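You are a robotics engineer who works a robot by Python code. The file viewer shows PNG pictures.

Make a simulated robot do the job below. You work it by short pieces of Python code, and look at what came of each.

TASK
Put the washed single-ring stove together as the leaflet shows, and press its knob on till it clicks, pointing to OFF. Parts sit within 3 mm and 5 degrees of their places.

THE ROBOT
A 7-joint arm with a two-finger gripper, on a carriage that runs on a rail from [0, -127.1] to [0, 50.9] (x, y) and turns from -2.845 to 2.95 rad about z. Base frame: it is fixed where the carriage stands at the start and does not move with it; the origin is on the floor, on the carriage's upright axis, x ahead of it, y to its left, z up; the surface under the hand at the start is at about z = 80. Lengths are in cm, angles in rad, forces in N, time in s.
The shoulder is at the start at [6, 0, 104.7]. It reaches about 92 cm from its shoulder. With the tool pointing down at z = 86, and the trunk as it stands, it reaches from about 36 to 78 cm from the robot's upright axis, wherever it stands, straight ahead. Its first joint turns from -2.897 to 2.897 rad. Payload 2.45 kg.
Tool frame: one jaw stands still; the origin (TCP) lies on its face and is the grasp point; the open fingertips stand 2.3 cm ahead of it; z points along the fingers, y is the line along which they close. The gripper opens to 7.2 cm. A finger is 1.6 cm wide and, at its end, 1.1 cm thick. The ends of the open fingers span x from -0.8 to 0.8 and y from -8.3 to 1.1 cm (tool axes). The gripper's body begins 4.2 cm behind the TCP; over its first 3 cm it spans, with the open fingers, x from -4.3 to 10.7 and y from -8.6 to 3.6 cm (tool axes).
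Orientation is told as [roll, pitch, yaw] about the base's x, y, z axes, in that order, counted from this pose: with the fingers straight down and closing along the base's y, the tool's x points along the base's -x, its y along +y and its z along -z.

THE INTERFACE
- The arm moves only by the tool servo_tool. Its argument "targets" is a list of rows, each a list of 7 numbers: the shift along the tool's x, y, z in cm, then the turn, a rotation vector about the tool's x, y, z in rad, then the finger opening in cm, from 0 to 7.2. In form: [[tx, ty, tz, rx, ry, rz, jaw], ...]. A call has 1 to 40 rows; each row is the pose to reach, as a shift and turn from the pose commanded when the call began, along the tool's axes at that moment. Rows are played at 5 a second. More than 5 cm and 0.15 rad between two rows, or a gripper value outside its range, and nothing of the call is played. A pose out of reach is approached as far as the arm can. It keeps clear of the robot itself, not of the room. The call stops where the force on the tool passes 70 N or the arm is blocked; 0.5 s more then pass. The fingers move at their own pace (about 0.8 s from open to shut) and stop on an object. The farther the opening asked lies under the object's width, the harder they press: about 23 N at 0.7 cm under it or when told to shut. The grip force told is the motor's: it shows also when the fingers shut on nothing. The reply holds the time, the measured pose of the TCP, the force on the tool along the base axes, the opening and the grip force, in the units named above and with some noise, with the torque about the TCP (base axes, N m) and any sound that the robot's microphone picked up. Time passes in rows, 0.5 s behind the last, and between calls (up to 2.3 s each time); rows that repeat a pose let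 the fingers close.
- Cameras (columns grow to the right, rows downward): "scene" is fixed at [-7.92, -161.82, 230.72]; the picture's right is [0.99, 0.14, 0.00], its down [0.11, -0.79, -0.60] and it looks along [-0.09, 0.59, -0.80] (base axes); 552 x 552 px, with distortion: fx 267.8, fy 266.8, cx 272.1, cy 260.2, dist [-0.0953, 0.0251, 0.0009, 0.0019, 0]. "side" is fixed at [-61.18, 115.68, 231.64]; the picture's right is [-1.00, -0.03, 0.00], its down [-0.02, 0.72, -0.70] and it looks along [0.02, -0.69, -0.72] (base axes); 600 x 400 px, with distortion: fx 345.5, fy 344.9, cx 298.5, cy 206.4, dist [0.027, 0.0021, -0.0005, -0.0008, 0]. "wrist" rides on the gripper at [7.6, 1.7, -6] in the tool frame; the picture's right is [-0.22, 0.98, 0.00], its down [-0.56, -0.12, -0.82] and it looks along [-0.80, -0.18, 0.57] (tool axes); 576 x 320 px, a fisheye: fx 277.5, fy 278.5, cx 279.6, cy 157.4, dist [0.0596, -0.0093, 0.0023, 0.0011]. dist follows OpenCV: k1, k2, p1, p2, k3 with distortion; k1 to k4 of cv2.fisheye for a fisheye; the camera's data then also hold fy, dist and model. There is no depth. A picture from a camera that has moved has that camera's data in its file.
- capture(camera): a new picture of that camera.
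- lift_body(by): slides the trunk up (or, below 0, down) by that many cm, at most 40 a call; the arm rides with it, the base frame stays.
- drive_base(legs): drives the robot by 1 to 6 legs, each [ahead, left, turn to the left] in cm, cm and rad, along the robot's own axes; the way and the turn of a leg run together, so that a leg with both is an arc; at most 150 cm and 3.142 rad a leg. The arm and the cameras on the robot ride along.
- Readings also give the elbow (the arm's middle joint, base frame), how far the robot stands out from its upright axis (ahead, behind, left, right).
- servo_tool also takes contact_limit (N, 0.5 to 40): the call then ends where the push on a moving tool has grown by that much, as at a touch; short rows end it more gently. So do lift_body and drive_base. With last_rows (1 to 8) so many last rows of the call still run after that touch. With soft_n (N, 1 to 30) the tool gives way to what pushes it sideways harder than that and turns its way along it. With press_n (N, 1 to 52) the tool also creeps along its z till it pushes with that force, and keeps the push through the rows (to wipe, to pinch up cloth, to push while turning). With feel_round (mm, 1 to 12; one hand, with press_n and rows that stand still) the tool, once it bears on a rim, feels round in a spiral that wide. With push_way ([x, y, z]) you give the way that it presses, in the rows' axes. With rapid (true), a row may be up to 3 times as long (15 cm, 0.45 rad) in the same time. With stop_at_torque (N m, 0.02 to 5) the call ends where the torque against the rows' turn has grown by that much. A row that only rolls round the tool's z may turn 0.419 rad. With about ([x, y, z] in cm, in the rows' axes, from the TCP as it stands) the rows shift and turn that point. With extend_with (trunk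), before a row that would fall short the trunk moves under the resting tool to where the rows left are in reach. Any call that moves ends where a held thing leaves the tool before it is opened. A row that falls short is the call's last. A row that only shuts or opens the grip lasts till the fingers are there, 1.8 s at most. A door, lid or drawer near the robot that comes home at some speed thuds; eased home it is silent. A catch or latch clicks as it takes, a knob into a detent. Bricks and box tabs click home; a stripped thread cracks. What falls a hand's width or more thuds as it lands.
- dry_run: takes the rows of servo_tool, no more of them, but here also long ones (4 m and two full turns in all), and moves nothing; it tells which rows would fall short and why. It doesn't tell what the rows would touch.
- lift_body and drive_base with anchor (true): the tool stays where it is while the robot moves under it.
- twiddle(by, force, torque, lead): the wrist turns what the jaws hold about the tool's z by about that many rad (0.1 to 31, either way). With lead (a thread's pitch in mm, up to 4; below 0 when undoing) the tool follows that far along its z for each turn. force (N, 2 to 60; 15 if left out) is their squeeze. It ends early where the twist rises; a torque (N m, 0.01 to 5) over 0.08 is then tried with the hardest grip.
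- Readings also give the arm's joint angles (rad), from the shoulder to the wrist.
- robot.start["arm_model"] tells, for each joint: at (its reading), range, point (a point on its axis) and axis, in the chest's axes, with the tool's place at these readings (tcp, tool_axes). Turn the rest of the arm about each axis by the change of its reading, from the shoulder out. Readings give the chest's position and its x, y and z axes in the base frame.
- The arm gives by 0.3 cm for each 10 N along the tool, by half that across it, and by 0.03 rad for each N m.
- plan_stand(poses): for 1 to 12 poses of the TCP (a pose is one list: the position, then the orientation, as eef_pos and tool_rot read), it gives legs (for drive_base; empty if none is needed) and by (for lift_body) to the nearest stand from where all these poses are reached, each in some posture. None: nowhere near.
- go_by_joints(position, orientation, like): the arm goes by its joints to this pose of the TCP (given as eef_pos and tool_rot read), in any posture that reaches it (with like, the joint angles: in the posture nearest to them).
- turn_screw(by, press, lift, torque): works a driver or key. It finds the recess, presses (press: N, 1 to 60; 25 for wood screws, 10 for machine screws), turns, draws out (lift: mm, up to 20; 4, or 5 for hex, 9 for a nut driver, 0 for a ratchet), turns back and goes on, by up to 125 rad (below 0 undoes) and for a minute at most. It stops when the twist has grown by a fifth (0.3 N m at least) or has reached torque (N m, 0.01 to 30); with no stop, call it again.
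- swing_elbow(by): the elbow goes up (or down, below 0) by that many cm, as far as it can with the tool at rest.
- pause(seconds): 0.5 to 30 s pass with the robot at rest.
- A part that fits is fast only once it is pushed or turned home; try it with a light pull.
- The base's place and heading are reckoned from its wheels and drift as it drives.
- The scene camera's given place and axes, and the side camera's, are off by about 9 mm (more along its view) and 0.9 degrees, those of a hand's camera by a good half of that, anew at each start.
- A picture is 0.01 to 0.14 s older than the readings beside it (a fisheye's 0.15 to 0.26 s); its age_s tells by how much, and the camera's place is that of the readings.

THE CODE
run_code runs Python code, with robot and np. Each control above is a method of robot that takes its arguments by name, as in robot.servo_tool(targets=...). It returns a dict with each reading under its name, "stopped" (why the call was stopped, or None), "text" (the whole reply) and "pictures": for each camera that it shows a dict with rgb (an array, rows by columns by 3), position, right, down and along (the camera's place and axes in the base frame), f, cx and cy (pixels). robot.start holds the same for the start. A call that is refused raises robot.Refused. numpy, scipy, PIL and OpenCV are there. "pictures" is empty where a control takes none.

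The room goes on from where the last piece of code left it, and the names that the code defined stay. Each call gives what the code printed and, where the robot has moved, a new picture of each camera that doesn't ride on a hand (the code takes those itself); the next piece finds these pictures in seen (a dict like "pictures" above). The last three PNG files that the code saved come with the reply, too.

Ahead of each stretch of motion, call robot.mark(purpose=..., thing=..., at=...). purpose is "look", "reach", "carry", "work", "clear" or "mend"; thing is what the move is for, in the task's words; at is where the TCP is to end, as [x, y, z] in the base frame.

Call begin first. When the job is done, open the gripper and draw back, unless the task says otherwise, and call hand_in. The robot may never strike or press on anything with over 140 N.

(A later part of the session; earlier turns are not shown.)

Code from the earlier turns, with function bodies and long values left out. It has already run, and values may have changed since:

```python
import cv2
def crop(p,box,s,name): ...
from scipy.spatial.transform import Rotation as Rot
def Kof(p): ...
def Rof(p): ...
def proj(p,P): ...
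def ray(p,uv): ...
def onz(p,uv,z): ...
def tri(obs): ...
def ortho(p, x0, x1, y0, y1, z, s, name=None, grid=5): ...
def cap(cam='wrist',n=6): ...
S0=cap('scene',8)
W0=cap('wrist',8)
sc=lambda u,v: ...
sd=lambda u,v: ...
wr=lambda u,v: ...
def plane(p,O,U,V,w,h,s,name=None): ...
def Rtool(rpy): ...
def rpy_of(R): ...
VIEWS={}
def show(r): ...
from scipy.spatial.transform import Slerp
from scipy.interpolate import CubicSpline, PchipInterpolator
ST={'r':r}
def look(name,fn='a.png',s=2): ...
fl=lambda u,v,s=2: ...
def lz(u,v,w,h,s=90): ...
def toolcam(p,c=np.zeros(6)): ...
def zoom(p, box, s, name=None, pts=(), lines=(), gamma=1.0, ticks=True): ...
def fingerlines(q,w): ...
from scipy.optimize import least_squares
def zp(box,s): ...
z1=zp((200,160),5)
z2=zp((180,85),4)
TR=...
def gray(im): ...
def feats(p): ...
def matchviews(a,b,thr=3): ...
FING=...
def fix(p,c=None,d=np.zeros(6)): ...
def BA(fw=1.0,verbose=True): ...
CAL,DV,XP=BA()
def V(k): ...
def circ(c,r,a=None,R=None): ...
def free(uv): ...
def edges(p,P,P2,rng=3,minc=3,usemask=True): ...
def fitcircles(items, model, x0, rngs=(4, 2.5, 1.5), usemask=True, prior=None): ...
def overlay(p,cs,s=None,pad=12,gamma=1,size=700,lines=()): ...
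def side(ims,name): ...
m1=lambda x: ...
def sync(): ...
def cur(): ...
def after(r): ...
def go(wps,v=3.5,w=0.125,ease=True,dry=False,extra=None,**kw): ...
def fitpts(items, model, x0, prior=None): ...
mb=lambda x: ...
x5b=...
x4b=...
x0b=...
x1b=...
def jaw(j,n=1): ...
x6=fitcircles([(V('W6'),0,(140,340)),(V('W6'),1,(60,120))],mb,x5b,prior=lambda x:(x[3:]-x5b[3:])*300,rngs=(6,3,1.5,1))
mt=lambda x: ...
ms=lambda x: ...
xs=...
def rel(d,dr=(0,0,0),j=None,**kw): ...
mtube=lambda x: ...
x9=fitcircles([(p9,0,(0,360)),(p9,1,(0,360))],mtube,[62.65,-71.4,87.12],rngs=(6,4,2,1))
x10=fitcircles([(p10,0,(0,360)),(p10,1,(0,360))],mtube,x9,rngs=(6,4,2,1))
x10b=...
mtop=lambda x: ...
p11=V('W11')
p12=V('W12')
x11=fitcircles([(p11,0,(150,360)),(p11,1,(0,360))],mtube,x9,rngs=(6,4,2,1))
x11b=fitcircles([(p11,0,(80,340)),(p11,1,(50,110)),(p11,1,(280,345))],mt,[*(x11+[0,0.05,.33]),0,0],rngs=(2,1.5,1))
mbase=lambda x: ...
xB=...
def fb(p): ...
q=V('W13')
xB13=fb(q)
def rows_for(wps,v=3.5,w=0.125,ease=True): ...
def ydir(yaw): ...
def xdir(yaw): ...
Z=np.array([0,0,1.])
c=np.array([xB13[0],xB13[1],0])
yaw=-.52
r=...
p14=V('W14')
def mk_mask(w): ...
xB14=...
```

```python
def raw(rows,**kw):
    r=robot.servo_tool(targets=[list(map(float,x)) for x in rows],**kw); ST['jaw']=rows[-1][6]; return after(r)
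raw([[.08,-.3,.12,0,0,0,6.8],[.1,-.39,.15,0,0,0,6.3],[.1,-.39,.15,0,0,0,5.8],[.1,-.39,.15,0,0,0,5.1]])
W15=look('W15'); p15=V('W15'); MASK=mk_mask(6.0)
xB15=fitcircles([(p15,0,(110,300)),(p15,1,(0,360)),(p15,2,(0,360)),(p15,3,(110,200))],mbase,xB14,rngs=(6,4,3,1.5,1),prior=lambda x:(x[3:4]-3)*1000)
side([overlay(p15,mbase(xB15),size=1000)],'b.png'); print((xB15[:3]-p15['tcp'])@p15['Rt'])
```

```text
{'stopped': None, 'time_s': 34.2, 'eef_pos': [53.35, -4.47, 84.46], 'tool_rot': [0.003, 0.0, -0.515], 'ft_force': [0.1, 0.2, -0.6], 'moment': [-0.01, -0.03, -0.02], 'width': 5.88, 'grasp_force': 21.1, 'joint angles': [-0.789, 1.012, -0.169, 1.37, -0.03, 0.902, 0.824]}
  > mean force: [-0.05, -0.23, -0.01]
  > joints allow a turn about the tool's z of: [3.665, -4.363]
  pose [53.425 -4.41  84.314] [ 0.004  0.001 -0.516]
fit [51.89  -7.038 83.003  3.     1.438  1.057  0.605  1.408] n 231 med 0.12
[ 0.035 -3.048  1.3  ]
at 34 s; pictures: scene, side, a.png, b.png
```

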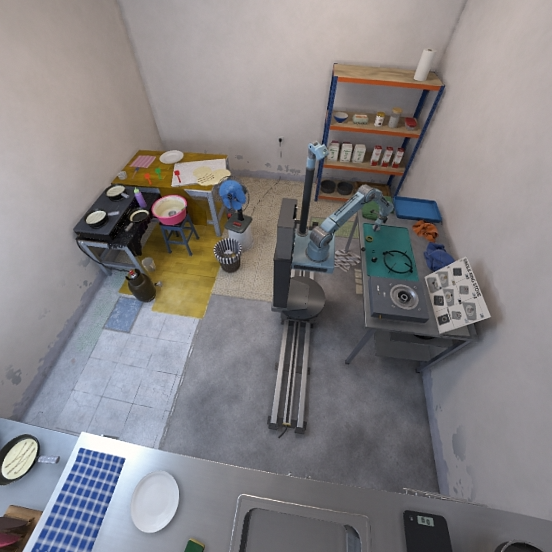

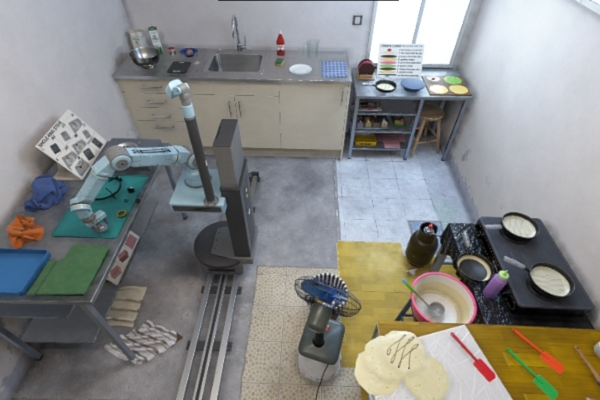

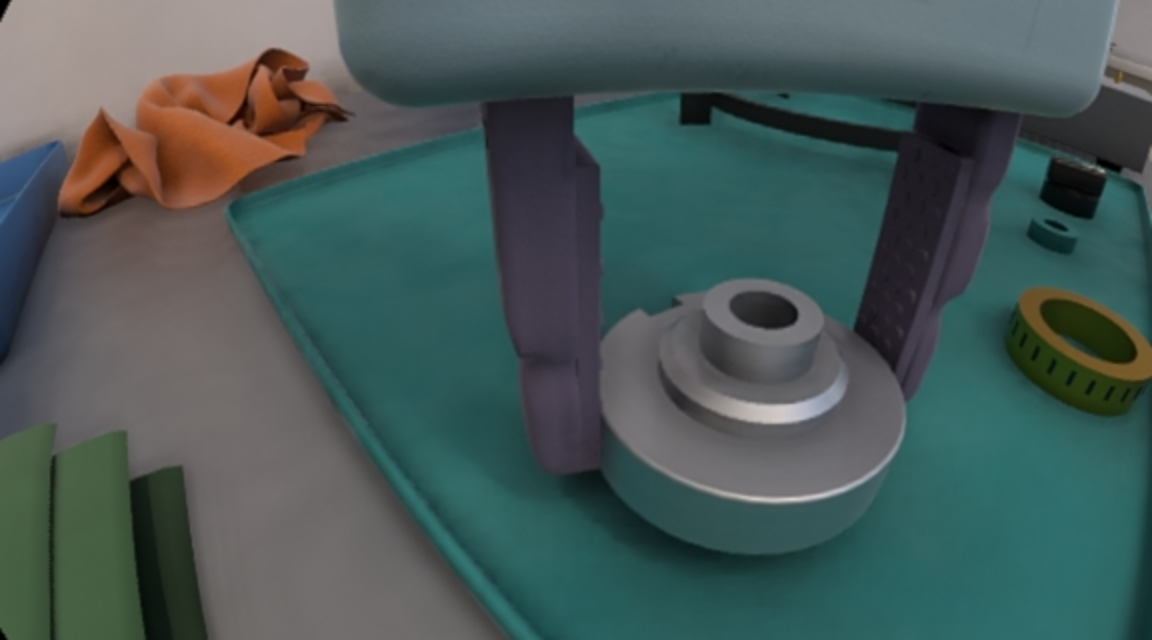

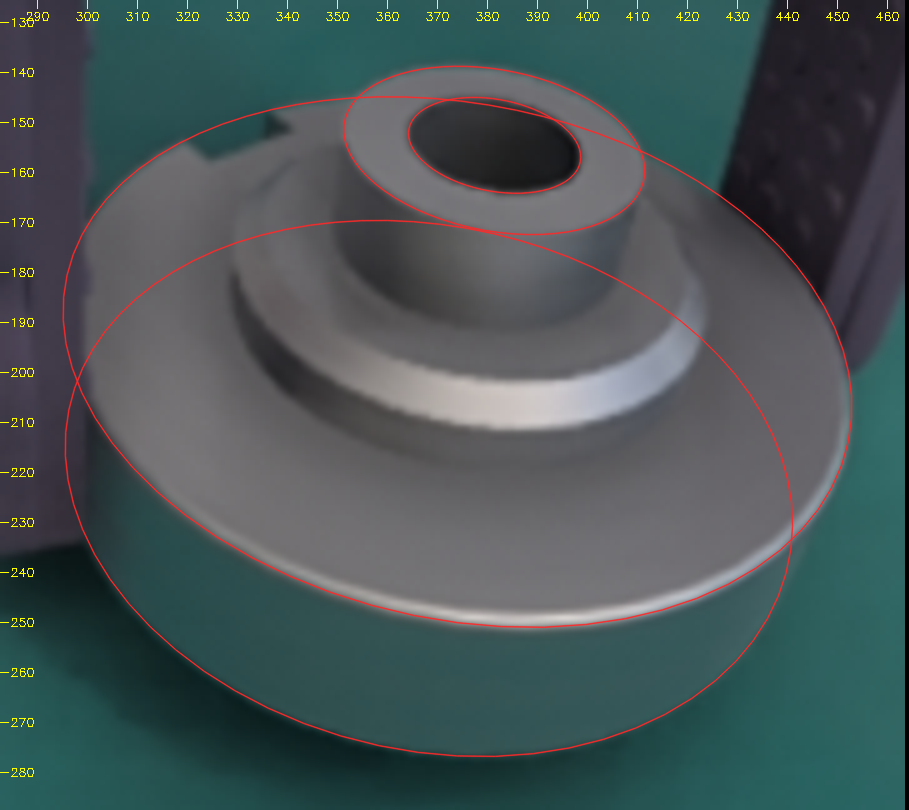

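```python
f1=lambda u,v:np.array([575.-u,319.-v])
N=onz(p15,[f1(324.5,157.5),f1(341,151.5),f1(320,154),f1(336.3,147.5)],xB15[2]); n=N.mean(0)-xB15[:3]
na=np.arctan2(n[1],n[0]); print(N-xB15[:3],np.degrees(na),np.linalg.norm(N[0]-N[1]))
nrel=na-rpy_of(p15['Rt'])[2]; yaw=-np.pi/2-nrel; print(np.degrees(nrel),yaw)
hB=(xB15[:3]-p15['tcp'])@p15['Rt']
C=np.array([62.6,-71.2,87.15])
tgt=C-Rtool([0,0,yaw])@hB; tgt[2]=93.3; print(tgt)
p,R=cur()
robot.mark(purpose='carry',thing='burner base',at=[tgt[0],tgt[1],89.9])
wp=[(p+[0,0,3.5],R,None),(p+[1.5,-10,10.5],[0,0,-.75],None),(tgt+[-1,9,2],[0,0,yaw+.12],None),(tgt,[0,0,yaw],None)]
go(wp,v=[2.2,3.8,4,3],dry=True)
r=go(wp,v=[2.2,3.8,4,3])
W16=look('W16'); p16=V('W16')
zoom(p16,(0,0,576,320),2,'b.png',lines=[proj(p16,circ(*m)) for m in mt([*(C+[0,0,.3]),0,0])+mtube(C)],pts=[proj(p16,XP[k]) for k in ['ign','slotFR','slotBR','spin','O']]);
```

```text
[[ 2.639 -0.017  0.   ]
 [ 2.467 -0.904  0.   ]
 [ 2.959 -0.073  0.   ]
 [ 2.831 -1.004  0.   ]] -10.390895782724188 0.9033004209173854
19.20119563435443 -1.9059204109339425
[ 65.467 -72.236  93.3  ]
23 every row is in reach
{'stopped': None, 'time_s': 39.1, 'eef_pos': [65.36, -72.25, 93.36], 'tool_rot': [0.005, 0.002, -1.906], 'ft_force': [-1.1, 0.1, -0.7], 'moment': [-0.01, -0.04, 0.01], 'width': 5.88, 'grasp_force': 21.5, 'joint angles': [0.216, 1.026, -0.499, 1.11, 0.113, 1.304, 0.82]}
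  > joints allow a turn about the tool's z of: [3.316, -4.363]
  pose [ 65.325 -72.378  93.3  ] [ 0.004  0.    -1.906]
Traceback (most recent call last):
  File "code27", line 15, in <module>
    zoom(p16,(0,0,576,320),2,'b.png',lines=[proj(p16,circ(*m)) for m in mt([*(C+[0,0,.3]),0,0])+mtube(C)],pts=[proj(p16,XP[k]) for k in ['ign','slotFR','slotBR','spin','O']]);
                                                     ~~~~^^^^
  File "code13", line 7, in circ
    return np.array(c)+(P if R is None else P@R.T)
           ~~~~~~~~~~~^^~~~~~~~~~~~~~~~~~~~~~~~~~~
ValueError: operands could not be broadcast together with shapes (3,) (3,9)
at 39 s; pictures: scene, side, a.png
```

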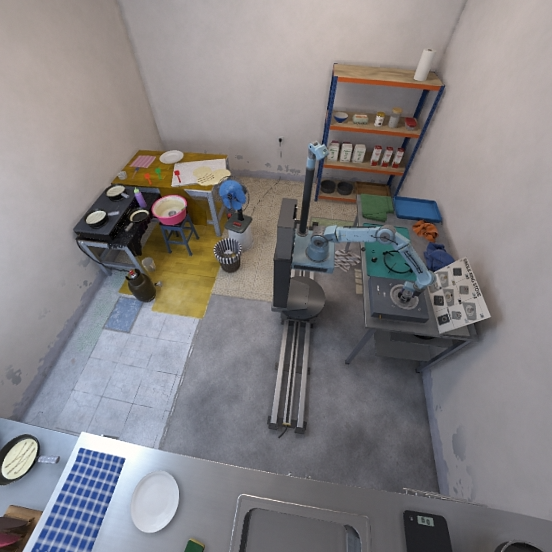

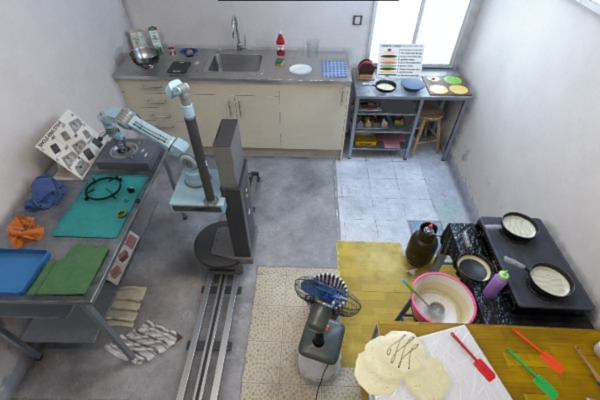

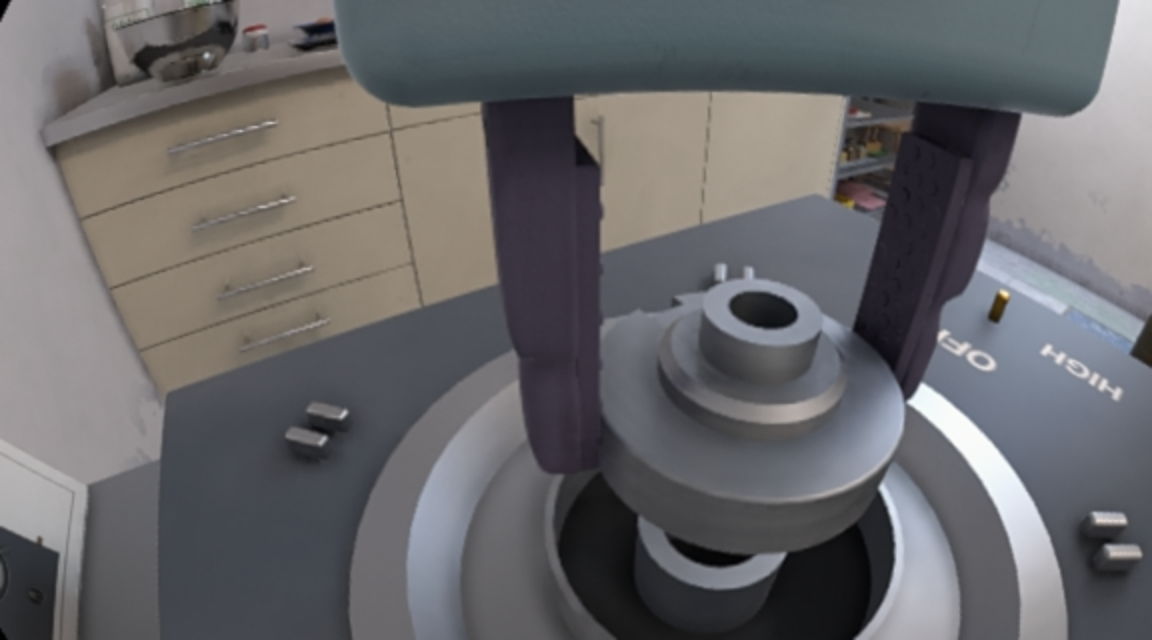

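```python
def CL(p,ms): return [proj(p,circ(m[0],m[1],None,m[2] if len(m)>2 else None)) for m in ms]
def mst(x):
    R=Rot.from_rotvec([x[3],x[4],0]).as_matrix(); c=np.array(x[:3]); n=R[:,2]
    return [(c,1.9,R),(c,1.29,R),(c+.3*n,4.208,R),(c+.15*n,9.08,R)]
xs16=fitpts([(p16,0,[fl(*a) for a in [(638,530),(660,567),(720,589),(770,573)]]),(p16,1,[fl(*a) for a in [(675,548),(720,566),(750,558)]]),(p16,2,[fl(*a) for a in [(556,520),(565,580),(600,630),(893,540),(885,595)]]),(p16,3,[fl(*a) for a in [(500,352),(410,420),(360,520),(349,600),(1000,430),(1052,530),(1066,610)]])],mst,[*C,0,0])
xs16=fitcircles([(p16,0,(0,130)),(p16,1,(20,110)),(p16,2,(-50,40)),(p16,2,(120,170)),(p16,3,(-65,10)),(p16,3,(130,190))],mst,xs16,rngs=(2,1.5,1))
xB16=fitcircles([(p16,0,(30,190)),(p16,1,(0,360)),(p16,2,(0,360)),(p16,3,(30,110))],mbase,np.r_[p16['tcp']+p16['Rt']@hB,xB15[3:]],rngs=(1.5,1),prior=lambda x:(x[3:]-xB15[3:])*1000)
zoom(p16,(130,90,576,320),3,'b.png',lines=CL(p16,mst(xs16)+mbase(xB16)),pts=[proj(p16,XP[k]) for k in ['ign','slotFR','slotBR','slotFL','spin','O']]);
print(onz(p16,[fl(317,424),fl(734,268),fl(1112,535)],87.8),onz(p16,fl(1004,293),88.5))
```

```text
pts [ 62.29  -71.393  87.29   -0.029   0.064] rms 1.92
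fit [ 62.326 -71.48   87.094  -0.01    0.044] n 82 med 0.24
fit [ 62.469 -71.348  91.984   3.      1.439   1.057   0.605   1.408] n 225 med 0.13
[[ 70.406 -79.531  87.8  ]
 [ 53.973 -79.913  87.8  ]
 [ 54.438 -63.612  87.8  ]] [ 46.05  -71.523  88.5  ]
at 39 s; pictures: b.png
```

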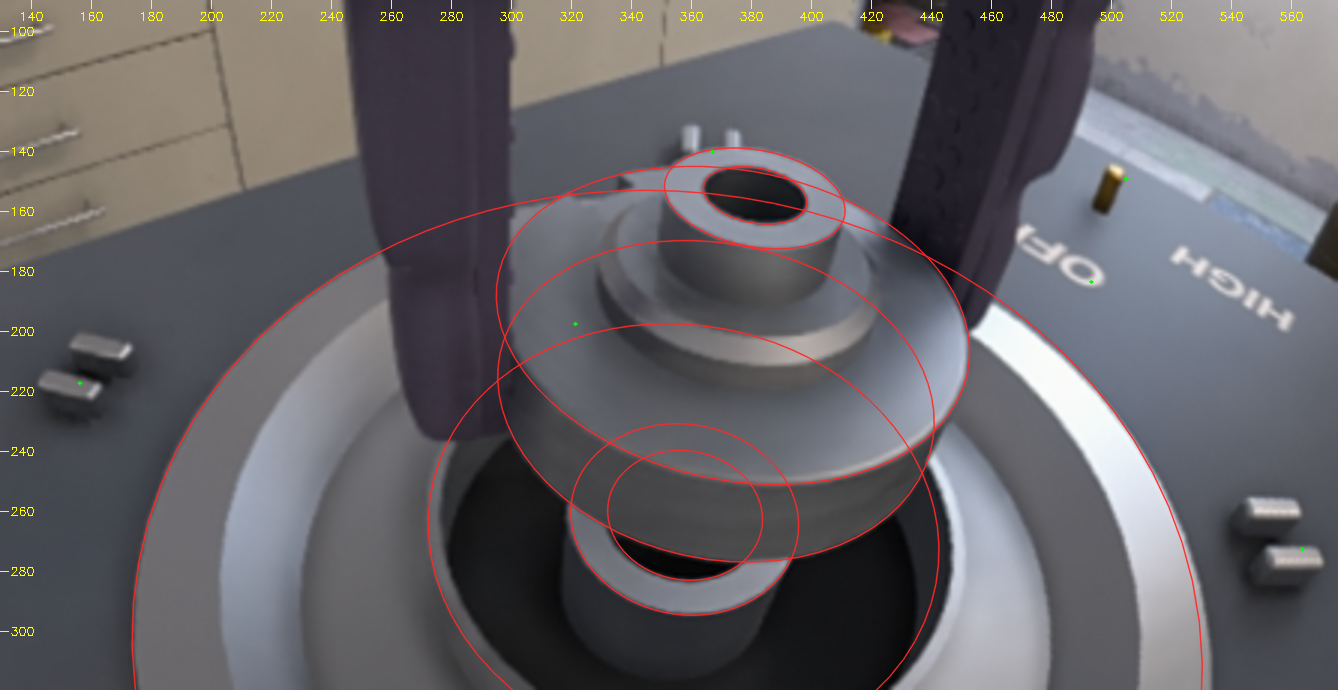

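```python
EDG=[]  # (view, circle name, edge pixels, normals)
def grab(vn,name,c,r,rngsA,pts=None,rngs=(2,1.5,1),w=None):
    global MASK
    p=V(vn); MASK=mk_mask(VIEWS[vn].get('width',7.2) if w is None else w); m=lambda x:[(x[:3],r)]
    import io,contextlib
    with contextlib.redirect_stdout(io.StringIO()):
        if pts is not None: c=fitpts([(p,0,[fl(*a) for a in pts])],m,c)
        c0=np.array(c[:3],float)
        x=fitcircles([(p,0,a) for a in rngsA],m,c0,rngs=rngs,prior=lambda x:(x-c0)*.5)
    a=np.radians(np.concatenate([np.arange(a0,a1,6.) for a0,a1 in rngsA])); e,n,ok=edges(p,circ(x,r,a),circ(x,r,a+.01),1.25)
    EDG[:]=[t for t in EDG if t[:2]!=(vn,name)]; EDG.append((vn,name,e[ok],n[ok])); print(vn,name,x,ok.sum()); return x
F=[(0,360)]
grab('W16','tubeO',xs16[:3],1.9,[(0,130)]);grab('W16','tubeI',xs16[:3],1.29,[(20,110)])
grab('W16','colS',xs16[:3]+[0,0,.3],4.208,[(-45,40),(120,170)],pts=[(556,520),(565,580),(600,630),(893,540),(885,595),(560,485),(868,630)])
grab('W16','flS',xs16[:3]+[0,0,.15],9.08,[(-65,10),(130,190),(-88,-78)],pts=[(500,352),(410,420),(360,520),(349,600),(1000,430),(1052,530),(1066,610),(610,318)])
for vn,xa,xb_ in [('W9',x9,None),('W10',x10,x10b),('W11',x11,x11b)]:
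    grab(vn,'tubeO',xa,1.9,F);grab(vn,'tubeI',xa,1.3,F)
    if xb_ is not None: grab(vn,'colS',xb_[:3],4.208,[(110,345)]); grab(vn,'flS',xb_[:3]-[0,0,.152],9.08,[(30,120),(280,360)])
grab('W2','tubeO',[xs[0],xs[1],xs[4]],1.9,F);grab('W2','tubeI',[xs[0],xs[1],xs[4]],1.3,F);grab('W2','well',xs[:3],8,[(130,360)]);grab('W1','well',xs[:3],8,[(40,360)]);grab('W0','well',xs[:3],8,[(130,320)])
for vn,xx in [('W0',x0b),('W1',x1b),('W4',x4b),('W5',x5b),('W6',x6)]:
    grab(vn,'colM',xx[:3],xx[3],F); grab(vn,'flM',xx[:3]+[0,0,xx[4]],9.08,F if vn in('W0','W1','W4') else [(0,120),(280,360)])
for vn,xx,ar in [('W13',xB13,(130,310)),('W14',xB14,(110,300))]:
    grab(vn,'disc',xx[:3],3,[ar]); grab(vn,'topO',xx[:3]+xx[4]*Z,xx[5],F); grab(vn,'topI',xx[:3]+xx[4]*Z,xx[6],F)
side([zoom(p16,(135,190,185,240),8),zoom(p16,(345,90,425,150),8),zoom(p16,(530,245,576,295),8)],'a.png')
side([zoom(p16,(460,130,570,210),8),zoom(p16,(70,180,110,220),8)],'b.png')
side([zoom(p11,(155,125,255,180),8),zoom(p11,(410,100,470,200),8)],'c.png')
```

```text
W16 tubeO [ 62.496 -71.396  87.375] 20
W16 tubeI [ 62.597 -71.305  87.528] 14
W16 colS [ 62.174 -71.333  87.523] 15
W16 flS [ 62.163 -71.352  87.344] 18
W9 tubeO [ 62.513 -71.238  87.075] 60
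W9 tubeI [ 62.378 -71.126  87.226] 60
W10 tubeO [ 62.66  -71.246  87.348] 53
W10 tubeI [ 62.523 -71.132  87.468] 60
W10 colS [ 62.583 -71.149  87.689] 37
W10 flS [ 62.641 -71.095  87.533] 24
W11 tubeO [ 62.146 -71.011  88.11 ] 51
W11 tubeI [ 62.023 -70.906  88.271] 60
W11 colS [ 62.095 -70.942  88.372] 37
W11 flS [ 62.123 -70.913  88.215] 19
W2 tubeO [ 62.476 -71.086  87.24 ] 60
W2 tubeI [ 62.608 -71.124  87.133] 60
W2 well [ 62.798 -71.266  86.998] 35
W1 well [ 62.614 -71.097  87.202] 46
W0 well [ 62.906 -71.651  86.8  ] 30
W0 colM [ 66.009 -12.499  81.886] 60
W0 flM [ 66.006 -12.508  81.771] 56
W1 colM [ 66.06  -12.533  82.065] 55
W1 flM [ 66.078 -12.519  81.865] 49
W4 colM [ 66.094 -12.299  81.902] 38
W4 flM [ 66.167 -12.355  81.652] 45
W5 colM [ 66.107 -12.709  81.859] 50
W5 flM [ 66.161 -12.704  81.675] 22
W6 colM [ 65.968 -12.768  81.837] 46
W6 flM [ 66.094 -12.745  81.661] 23
W13 disc [51.907 -7.2   83.01 ] 30
W13 topO [51.93  -7.206 84.452] 59
W13 topI [51.896 -7.18  84.482] 60
W14 disc [51.882 -7.176 82.874] 22
W14 topO [51.879 -7.164 84.329] 59
W14 topI [51.88  -7.159 84.33 ] 60
at 39 s; pictures: a.png, b.png, c.png
```

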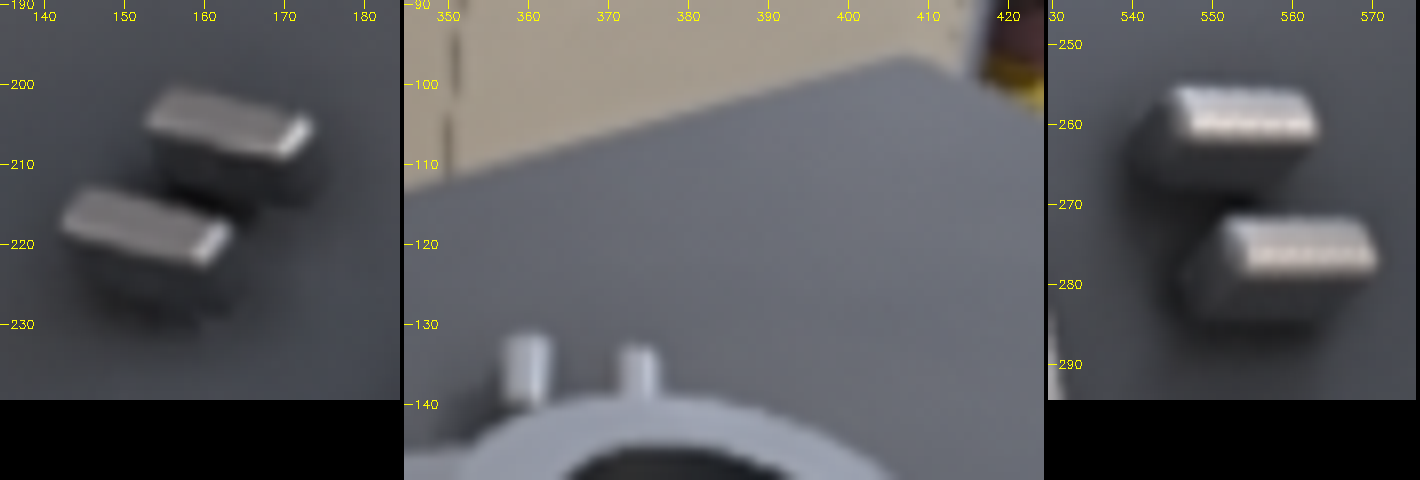

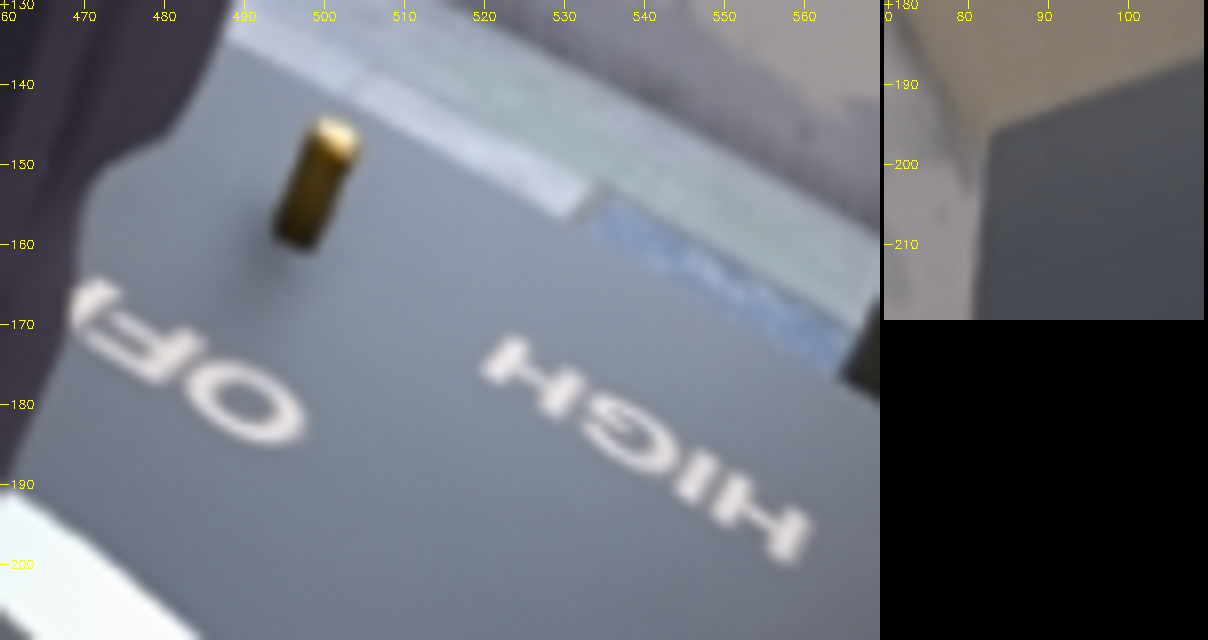

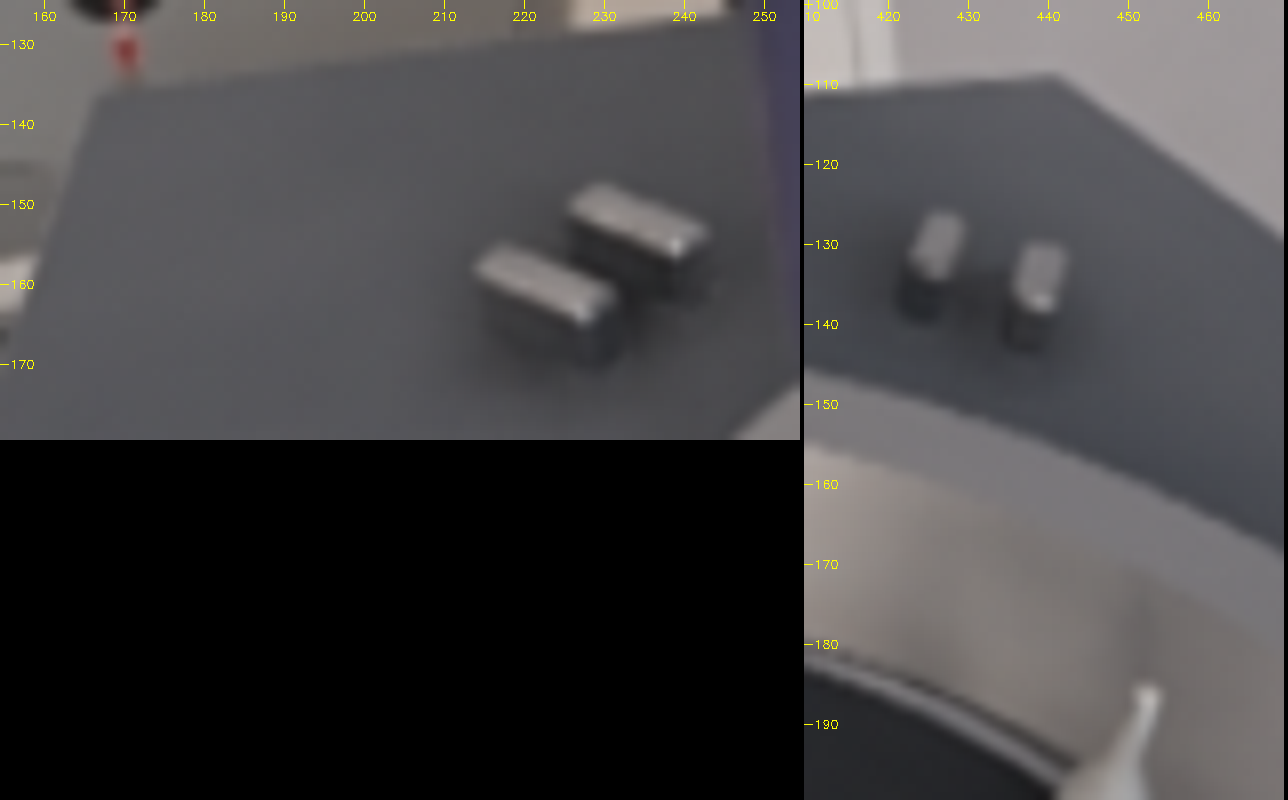

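```python
def add(n,v,uv): TR.setdefault(n,{})[v]=uv
add('slotBR','W16',f1(157.9,211.2)); add('slotFL','W16',f1(557.4,266.7)); add('spin','W16',f1(501.5,146.4)); add('O','W16',f1(490.2,179.8)); add('cBR','W16',f1(82.6,196)); add('cFR','W16',f1(407.5,96))
add('cFR','W2',z2(1471,716)); add('cBR','W2',z2(790,58)); add('cBR','W11',f1(441,108.6)); add('cBL','W11',f1(166.3,136.3)); add('slotBL','W11',f1(228.5,155.7)); add('slotBR','W11',f1(432.4,132)); add('ign','W11',f1(452.4,186)); add('slotBL','W1',z1(245,219))
add('ign','W10',fl(953,241)); add('slotBL','W10',fl(422,211)); add('slotBR','W10',fl(884,181)); add('cBR','W10',fl(897,152)); add('cBL','W10',fl(300,191)); add('ign','W9',fl(943,306)); add('cBR','W9',fl(893,178)); add('cBL','W9',fl(298,227)); add('slotBL','W9',fl(421,256))
LAG={'W2':[5.8,1.2,-18.9],'W3':[28,-1,2.6],'W4':[-23,59,-7],'W5':[1.5,-.3,-3.9],'W6':[-.2,-.4,-2.8],'W9':[0,0,-1],'W10':[0,0,1],'W11':[-.7,.4,1.6],'W1':[0,-1,0]}
PAR=dict(sx=62.6,sy=-71.2,sz=87.15,syaw=0,slr=11.3,slz=.6,spd=16.35,spz=1.3,igd=3.05,igz=2.35,tO=1.9,tI=1.29,tz=0,well=8,bx=0,by=0,bz=.3,col=4.2,flr=9.08,flz=-.15,mx=66.1,my=-12.6,mz=81.85,dx=51.9,dy=-7.2,dz=82.95,dr=3,dh=1.44,dO=1.06,dI=.6,gx=.78,gt=2.3,gb=-3.1,gp=.05)
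def spts(P):
    R=Rot.from_rotvec([0,0,P['syaw']]).as_matrix(); c=np.array([P['sx'],P['sy'],P['sz']]); s=P['slr']/2**.5
    L=dict(slotFL=[-s,s,P['slz']],slotFR=[-s,-s,P['slz']],slotBL=[s,s,P['slz']],slotBR=[s,-s,P['slz']],spin=[-P['spd'],0,P['spz']],ign=[0,-P['igd'],P['igz']],tube=[0,0,P['tz']])
    return {k:c+R@np.array(v) for k,v in L.items()}
def scirc(P):
    c=np.array([P['sx'],P['sy'],P['sz']]); b=c+[P['bx'],P['by'],P['bz']]; m=np.array([P['mx'],P['my'],P['mz']]); d=np.array([P['dx'],P['dy'],P['dz']])
    return dict(tubeO=(c+P['tz']*Z,P['tO']),tubeI=(c+P['tz']*Z,P['tI']),well=(c,P['well']),colS=(b,P['col']),flS=(b+P['flz']*Z,P['flr']),colM=(m,P['col']),flM=(m+P['flz']*Z,P['flr']),disc=(d,P['dr']),topO=(d+P['dh']*Z,P['dO']),topI=(d+P['dh']*Z,P['dI']))
zc=zp((230,40),5)
FING=FING[:6]+[((1,-2.15,1),zc(652,911)),((-1,-2.15,1),zc(580,772)),((1,-2.15,0),zc(764,189)),((-1,-2.15,0),zc(654,121))]
from scipy.sparse import lil_matrix
def BA2():
    global CAL,DV,PAR
    vs=sorted({v for t in TR.values() for v in t}|{e[0] for e in EDG}); names=list(PAR); sk=set(spts(PAR))
    ks=[k for k in TR if k not in sk]
    idx={v:[i for i,k in enumerate(ks) if v in TR[k]] for v in vs}; obs={v:np.array([TR[ks[i]][v] for i in idx[v]]).reshape(-1,2) for v in vs}
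    wt={v:np.array([1/.7 if ks[i].startswith('sW') else 1/.35 for i in idx[v]])[:,None] for v in vs}
    I=dict(W0); I.update(position=np.zeros(3),right=[1,0,0],down=[0,1,0],along=[0,0,1])
    rc={v:ray(I,obs[v]) for v in vs}; re=[ray(I,e[2]) for e in EDG]
    def res(x,parts=False):
        c=x[:6]; P=dict(zip(names,x[6:6+len(names)])); D=x[6+len(names):].reshape(-1,6)
        out=[c[:3]/.4,c[3:]/.008,[(P['gx']-.78)/.03,(P['gt']-2.3)/.05,(P['gb']+3.1)/2,(P['gp']-.04)/.04,(P['dr']-3)/.04]]
        t=toolcam(W0,c)
        for (sx,y,tip),uv in FING: out.append((proj(t,[sx*P['gx'],y+(P['gp'] if y==0 else -P['gp']),P['gt'] if tip else P['gb']])-uv)/.8)
        Q={}; A=np.zeros((len(ks),3,3)); b=np.zeros((len(ks),3))
        for v,d in zip(vs,D):
            e=d[:3].copy()
            if v in LAG: l=np.array(LAG[v],float); l/=np.linalg.norm(l); e=e-l*(e@l)*(.92 if v=='W11' else .75)
            out.append(e/(.3 if v=='W0' else .09)); out.append(d[3:]/(.003 if v in('W0','W3') else .002))
            q=Q[v]=fix(VIEWS[v],c,d); r_=rc[v]@Rof(q); M=np.eye(3)-r_[:,:,None]*r_[:,None,:]; A[idx[v]]+=M; b[idx[v]]+=M@q['position']
        X=np.linalg.solve(A+1e-12*np.eye(3),b[...,None])[...,0]
        for v in vs:
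            if len(idx[v]): out.append(((proj(Q[v],X[idx[v]])-obs[v])*wt[v]).ravel())
        info={}
        for k,Xk in spts(P).items():
            for v,uv in TR.get(k,{}).items(): out.append((proj(Q[v],Xk)-uv)/.4); info[v,k]=out[-1]*.4
        SC=scirc(P)
        for (v,nm,e,n),r_ in zip(EDG,re):
            cc,rr=SC[nm]; q=Q[v]; r_=r_@Rof(q); Pz=q['position']+r_*((cc[2]-q['position'][2])/r_[:,2])[:,None]-cc
            out.append(((proj(q,circ(cc,rr,np.arctan2(Pz[:,1],Pz[:,0])))-e)*n).sum(1)/.8); info[v,nm]=np.median(np.abs(out[-1]))*.8
        if parts: return info,dict(zip(ks,X))
        return np.concatenate(out)
    x0=np.r_[CAL,list(PAR.values()),np.concatenate([DV.get(v,np.zeros(6)) for v in vs])]
    s=least_squares(res,x0,loss='soft_l1',x_scale='jac',max_nfev=40); x=s.x; sd=np.sqrt(np.diag(np.linalg.pinv(s.jac.T@s.jac)))
    CAL=x[:6]; PAR=dict(zip(names,x[6:6+len(names)])); DV=dict(zip(vs,x[6+len(names):].reshape(-1,6)))
    print('cal',CAL[:3],CAL[3:]*1000,'sd',sd[:3],sd[3:6]*1000,'rms',np.sqrt(np.mean(s.fun**2)))
    print({k:round(float(v),3) for k,v in PAR.items()})
    for v in vs: print(v,DV[v][:3],DV[v][3:]*1000)
    info,X=res(x,True); print({k:np.round(v,1).tolist() for k,v in info.items() if np.abs(v).max()>.4}); print({k:v for k,v in X.items() if k[0] in 'cO'})
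BA2()
```

```text
cal [-0.439 -0.105  0.668] [ -2.903 -12.187  -2.729] sd [0.043 0.023 0.069] [0.924 1.122 1.763] rms 0.3910094435601541
{'sx': 62.493, 'sy': -71.178, 'sz': 87.25, 'syaw': 0.0, 'slr': 11.298, 'slz': 0.665, 'spd': 16.315, 'spz': 1.292, 'igd': 2.93, 'igz': 2.417, 'tO': 1.911, 'tI': 1.33, 'tz': -0.028, 'well': 7.995, 'bx': -0.166, 'by': 0.182, 'bz': 0.403, 'col': 4.176, 'flr': 9.014, 'flz': -0.156, 'mx': 65.935, 'my': -12.623, 'mz': 82.009, 'dx': 51.832, 'dy': -7.101, 'dz': 83.015, 'dr': 3.014, 'dh': 1.447, 'dO': 1.062, 'dI': 0.605, 'gx': 0.768, 'gt': 2.294, 'gb': -3.139, 'gp': 0.083}
W0 [ 0.013 -0.037 -0.002] [ 3.164 -0.738 -0.769]
W1 [ 0.032 -0.02   0.043] [0.241 0.46  0.347]
W10 [-0.088  0.017 -0.196] [-0.536 -0.417  2.28 ]
W11 [ 0.419 -0.18  -0.912] [-0.465 -0.025 -0.619]
W13 [ 0.001  0.026 -0.069] [ 0.048 -0.014  0.037]
W14 [-0.001 -0.026  0.069] [ 0.239 -0.035  0.022]
W16 [ 0.008  0.199 -0.024] [ 0.189 -0.948 -1.342]
W2 [-0.051 -0.07  -0.075] [-0.65  -1.856  1.13 ]
W3 [-0.076 -0.112  0.07 ] [-0.149 -0.421 -1.353]
W4 [ 0.052 -0.353  0.001] [-0.555  0.019 -0.265]
W5 [-0.005 -0.024 -0.004] [ 0.505  0.026 -0.011]
W6 [0.136 0.034 0.029] [-0.875  2.438  0.165]
W9 [0.062 0.027 0.091] [-1.096 -0.312 -0.244]
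{('W1', 'slotFL'): [-0.4, -0.0], ('W16', 'slotFL'): [-0.2, -0.4], ('W10', 'slotBR'): [-0.5, 0.5], ('W0', 'ign'): [-0.0, -0.9], ('W1', 'ign'): [0.7, -0.4]}
{'O': array([ 49.793, -70.136,  87.342]), 'cBL': array([ 75.671, -57.851,  87.327]), 'cBR': array([ 75.954, -84.593,  87.248]), 'cFR': array([ 42.155, -84.533,  87.28 ])}
at 39 s; pictures: none, as the robot has not moved
```

```python
p16=V('W16'); MASK=mk_mask(6)
xB16=fitcircles([(p16,0,(30,190)),(p16,1,(0,360)),(p16,2,(0,360)),(p16,3,(30,110))],mbase,np.r_[p16['tcp']+p16['Rt']@(hB+[.08,.08,-.05]),xB15[3:]],rngs=(3,1.5,1),prior=lambda x:(x[3:4]-3.005)*1000)
hB=(xB16[:3]-p16['tcp'])@p16['Rt']; print('in hand',hB)
N=onz(p16,[f1(324.5,157.5),f1(341,151.5),f1(320,154),f1(336.3,147.5)],xB16[2]); n=N.mean(0)-xB16[:3]; na=np.arctan2(n[1],n[0]); print(np.degrees(na))
C=np.array([PAR['sx'],PAR['sy'],PAR['sz']]); d=C-xB16[:3]; print(d, rpy_of(p16['Rt']))
def move_obj(q,h,cs,yaw,j=None,**kw):
    # q: corrected view at the present pose; h: point in tool; cs: list of target places of that point
    p,R=cur(); Rn=Rtool([0,0,yaw]) if np.ndim(yaw)==0 else yaw; A=R@q['Rt'].T
    return go([(p+A@(np.array(c)-Rn@h-q['tcp']),A@Rn,j) for c in cs],**kw)
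yawB=rpy_of(p16['Rt'])[2]+(-np.pi/2-na)
r=move_obj(p16,hB,[[C[0],C[1],91.3],[C[0],C[1],90.4]],yawB,v=.6,contact_limit=4)
W17=look('W17')
```

```text
fit [ 62.524 -71.112  91.953   3.005   1.482   1.066   0.606   1.444] n 223 med 0.12
in hand [ 0.079 -3.011  1.307]
-90.9138117609933
[-0.031 -0.066 -4.704] [ 0.005  0.001 -1.907]
{'stopped': None, 'time_s': 40.4, 'eef_pos': [65.33, -72.31, 91.91], 'tool_rot': [-0.002, -0.003, -1.899], 'ft_force': [-0.3, -0.3, -1.7], 'moment': [-0.01, -0.01, 0.07], 'width': 5.88, 'grasp_force': 21.4, 'joint angles': [0.218, 1.047, -0.494, 1.119, 0.122, 1.278, 0.82]}
  > joints allow a turn about the tool's z of: [3.316, -4.363]
  pose [ 65.199 -72.478  91.759] [-0.001 -0.002 -1.897]
at 40 s; pictures: scene, side, a.png
```

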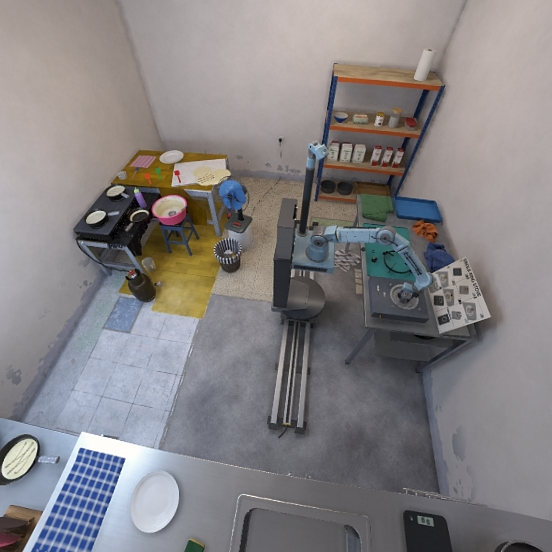

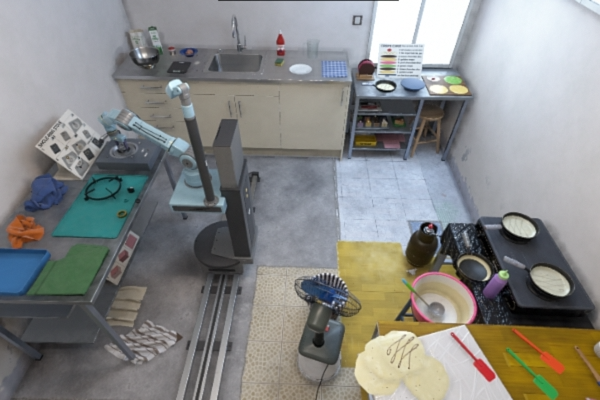

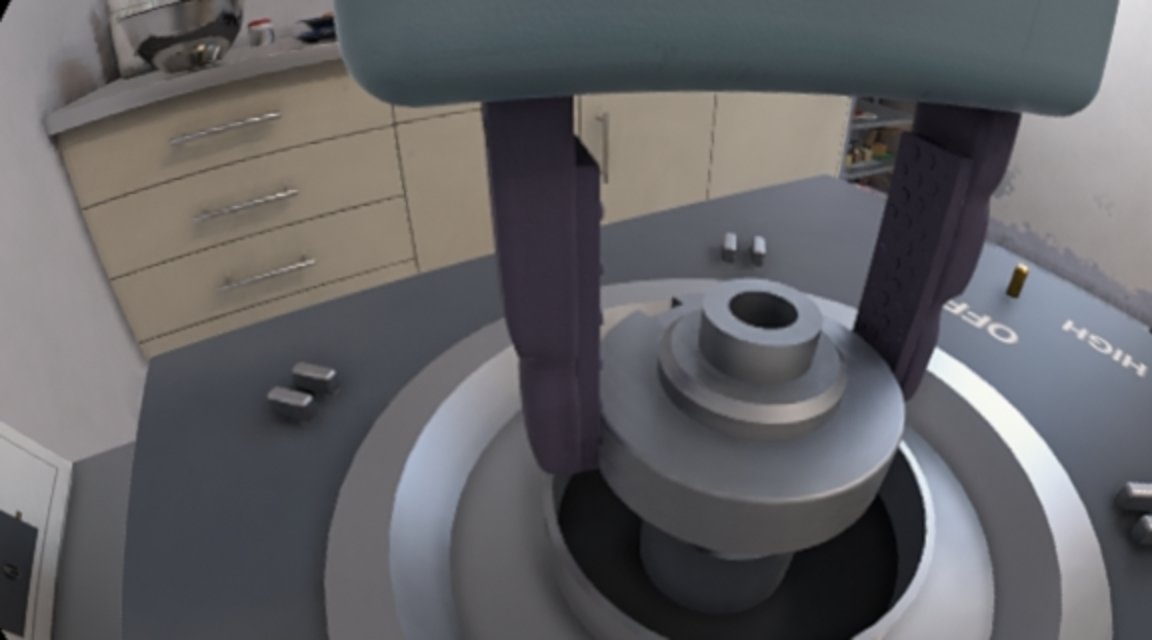

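```python
SX={'O':np.array([49.793,-70.136,87.342]),'cBL':np.array([75.671,-57.851,87.327]),'cBR':np.array([75.954,-84.593,87.248]),'cFR':np.array([42.155,-84.533,87.28])}
def locate(vn,pts,circs=(),rot=.002):
    global MASK
    MASK=mk_mask(VIEWS[vn]['width']); S={**spts(PAR),**SX}; SC=scirc(PAR); E=[]
    def f(d):
        q=fix(VIEWS[vn],CAL,d); o=[d[:3]/.2,d[3:]/rot]+[(proj(q,S[k])-uv)/.5 for k,uv in pts.items()]
        o+=[((proj(q,P)-e)*n).sum(1)/1. for P,e,n in E]; return np.concatenate(o)
    s=least_squares(f,np.zeros(6),loss='soft_l1',x_scale='jac')
    for rng in (2,1.25) if circs else ():
        q=fix(VIEWS[vn],CAL,s.x); E=[]
        for nm,a0,a1 in circs:
            a=np.radians(np.arange(a0,a1,5.)); P=circ(*SC[nm],a); e,n,ok=edges(q,P,circ(*SC[nm],a+.01),rng); E.append((P[ok],e[ok],n[ok]))
        s=least_squares(f,s.x,loss='soft_l1',x_scale='jac')
    DV[vn]=s.x; print('locate',s.x[:3],s.x[3:]*1000,'pts',(s.fun[6:6+2*len(pts)]*.5).round(1),'edge',np.median(np.abs(s.fun[6+2*len(pts):])) if circs else None); return V(vn)
p17=locate('W17',dict(slotBR=fl(302,383.5),slotFR=fl(744.5,242),spin=fl(1021,268),O=fl(1000,333),cBR=fl(148,358),cFR=fl(829,175)),[('flS',-85,10),('flS',130,190),('colS',-40,40),('colS',110,160)])
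b=p17['tcp']+p17['Rt']@hB; print(b-C, np.degrees(rpy_of(p17['Rt'])[2]-yawB))
assert np.abs((b-C)[:2]).max()<.25
r=move_obj(p17,hB,[[C[0],C[1],90.15],[C[0],C[1],88.3]],yawB,v=.25,contact_limit=4,ease=False)
after(robot.pause(seconds=.5))
W18=look('W18')
```

```text
locate [ 0.148  0.124 -0.04 ] [-0.249  0.69  -1.186] pts [ 0.1 -0.2  0.2 -0.5 -0.8  0.1 -1.5 -0.3 -0.7 -0.   1.6  0.9] edge 0.12561844305216383
[ 0.026 -0.136  3.166] -0.3903565627328648
{'stopped': "stopped in row 9: the force on the tool changed by as much as was asked; the commanded pose now lies on the row's line, as far along as the tool got", 'time_s': 42.7, 'eef_pos': [65.44, -72.22, 90.25], 'tool_rot': [-0.004, 0.003, -1.887], 'ft_force': [-0.3, -0.8, 0.8], 'moment': [-0.03, -0.05, 0.01], 'width': 5.88, 'grasp_force': 21.4, 'joint angles': [0.223, 1.068, -0.48, 1.122, 0.14, 1.251, 0.815]}
  > joints allow a turn about the tool's z of: [3.316, -4.363]
  > stopped in row 9: the force on the tool changed by as much as was asked; the commanded pose now lies on the row's line, as far along as the tool got
  pose [ 65.34  -72.288  90.093] [-0.004  0.004 -1.888]
{'stopped': None, 'time_s': 43.2, 'eef_pos': [65.44, -72.22, 90.25], 'tool_rot': [-0.004, 0.003, -1.887], 'ft_force': [-0.3, -0.2, 0.9], 'moment': [-0.03, -0.05, 0.0], 'width': 5.88, 'grasp_force': 21.5, 'joint angles': [0.223, 1.068, -0.48, 1.122, 0.14, 1.25, 0.815]}
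  > mean force: [-0.22, -0.31, 0.49]
  pose [ 65.341 -72.289  90.093] [-0.004  0.004 -1.888]
at 43 s; pictures: scene, side, a.png
```

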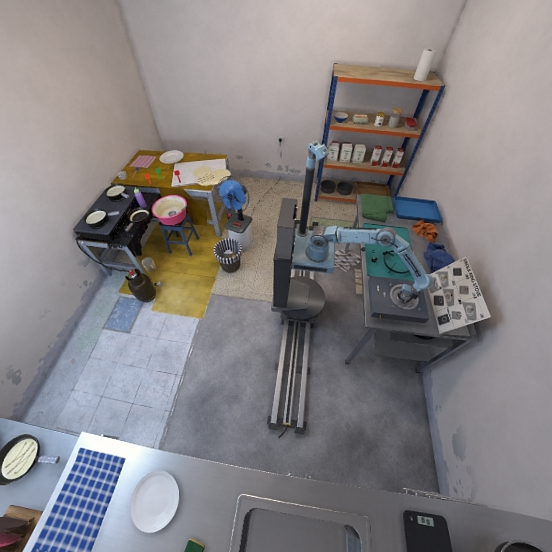

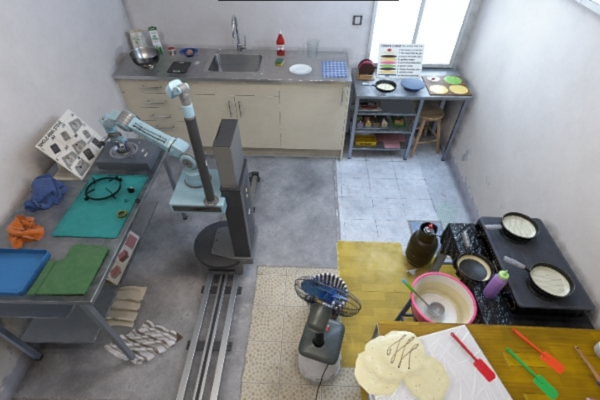

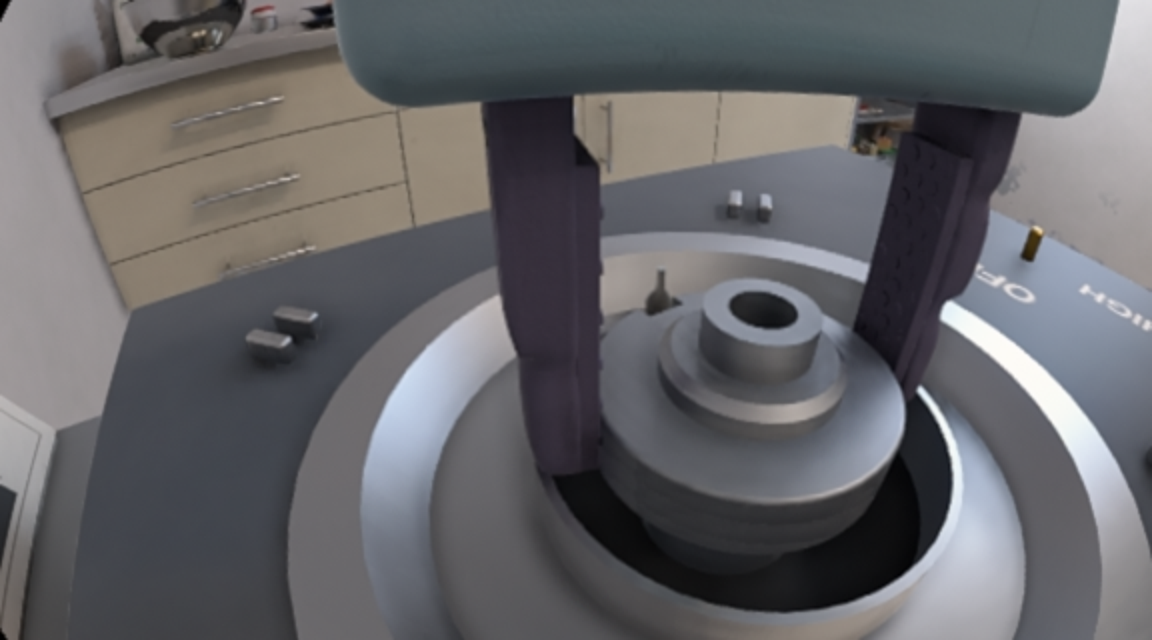

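```python
p18=locate('W18',dict(slotBR=fl(283,327),slotFR=fl(750.5,199),spin=fl(1037,230),O=fl(1018,293),cBR=fl(131,311),ign=fl(661,270)),[('flS',-120,20),('flS',130,220),('colS',-10,160)])
b=p18['tcp']+p18['Rt']@hB; print(b-C)
Xr=tri([(V('W13'),f1(527.5,218)),(V('W14'),fl(1092,337)),(S0,sc(176,351))]); print(Xr)
mring=lambda x:[(x[:3],x[3]),(x[:3],x[4]),(x[:3]-x[5]*Z,x[3])]
MASK=mk_mask(7.2)
xr=fitpts([(V('W14'),0,[fl(*a) for a in [(1024,310),(1050,295),(1100,305),(1140,335),(1135,389),(1080,372),(1040,343)]]),(V('W14'),1,[fl(*a) for a in [(1046,317),(1065,306),(1110,320),(1140,358),(1122,371),(1075,352)]]),(V('W14'),2,[fl(*a) for a in [(1012,352),(1050,395),(1110,421)]]),(V('W4'),0,[fl(*a) for a in [(910,630),(930,597),(970,588),(1010,606),(1030,635)]])],mring,[45.7,-19.5,81.7,2.6,1.9,1.6])
xr=fitcircles([(V(k),i,a) for k in ['W13','W14'] for i,a in [(0,(0,360)),(1,(0,360)),(2,(30,140))]]+[(V('W4'),0,(-60,50)),(V('W4'),1,(-60,50))],mring,xr,rngs=(3,2,1))
side([overlay(V(k),mring(xr),size=450) for k in ['W13','W14','W4']],'a.png')
```

```text
locate [-0.035  0.051 -0.075] [-0.409 -0.311 -1.119] pts [ 0.5 -0.   0.5 -0.4 -0.1  0.1 -0.8 -0.  -0.2  0.  -0.7  1.6] edge 0.12585032083356185
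[-0.024 -0.035  1.473]
(array([ 45.544, -19.328,  81.142]), [array([-3.3, -0.3]), array([-0.1, -3.6]), array([ 0.4, -0. ])])
pts [ 45.701 -18.458  81.767   2.563   1.782   1.262] rms 0.8
fit [ 45.696 -18.788  81.63    2.564   1.803   1.398] n 431 med 0.1
at 43 s; pictures: a.png
```

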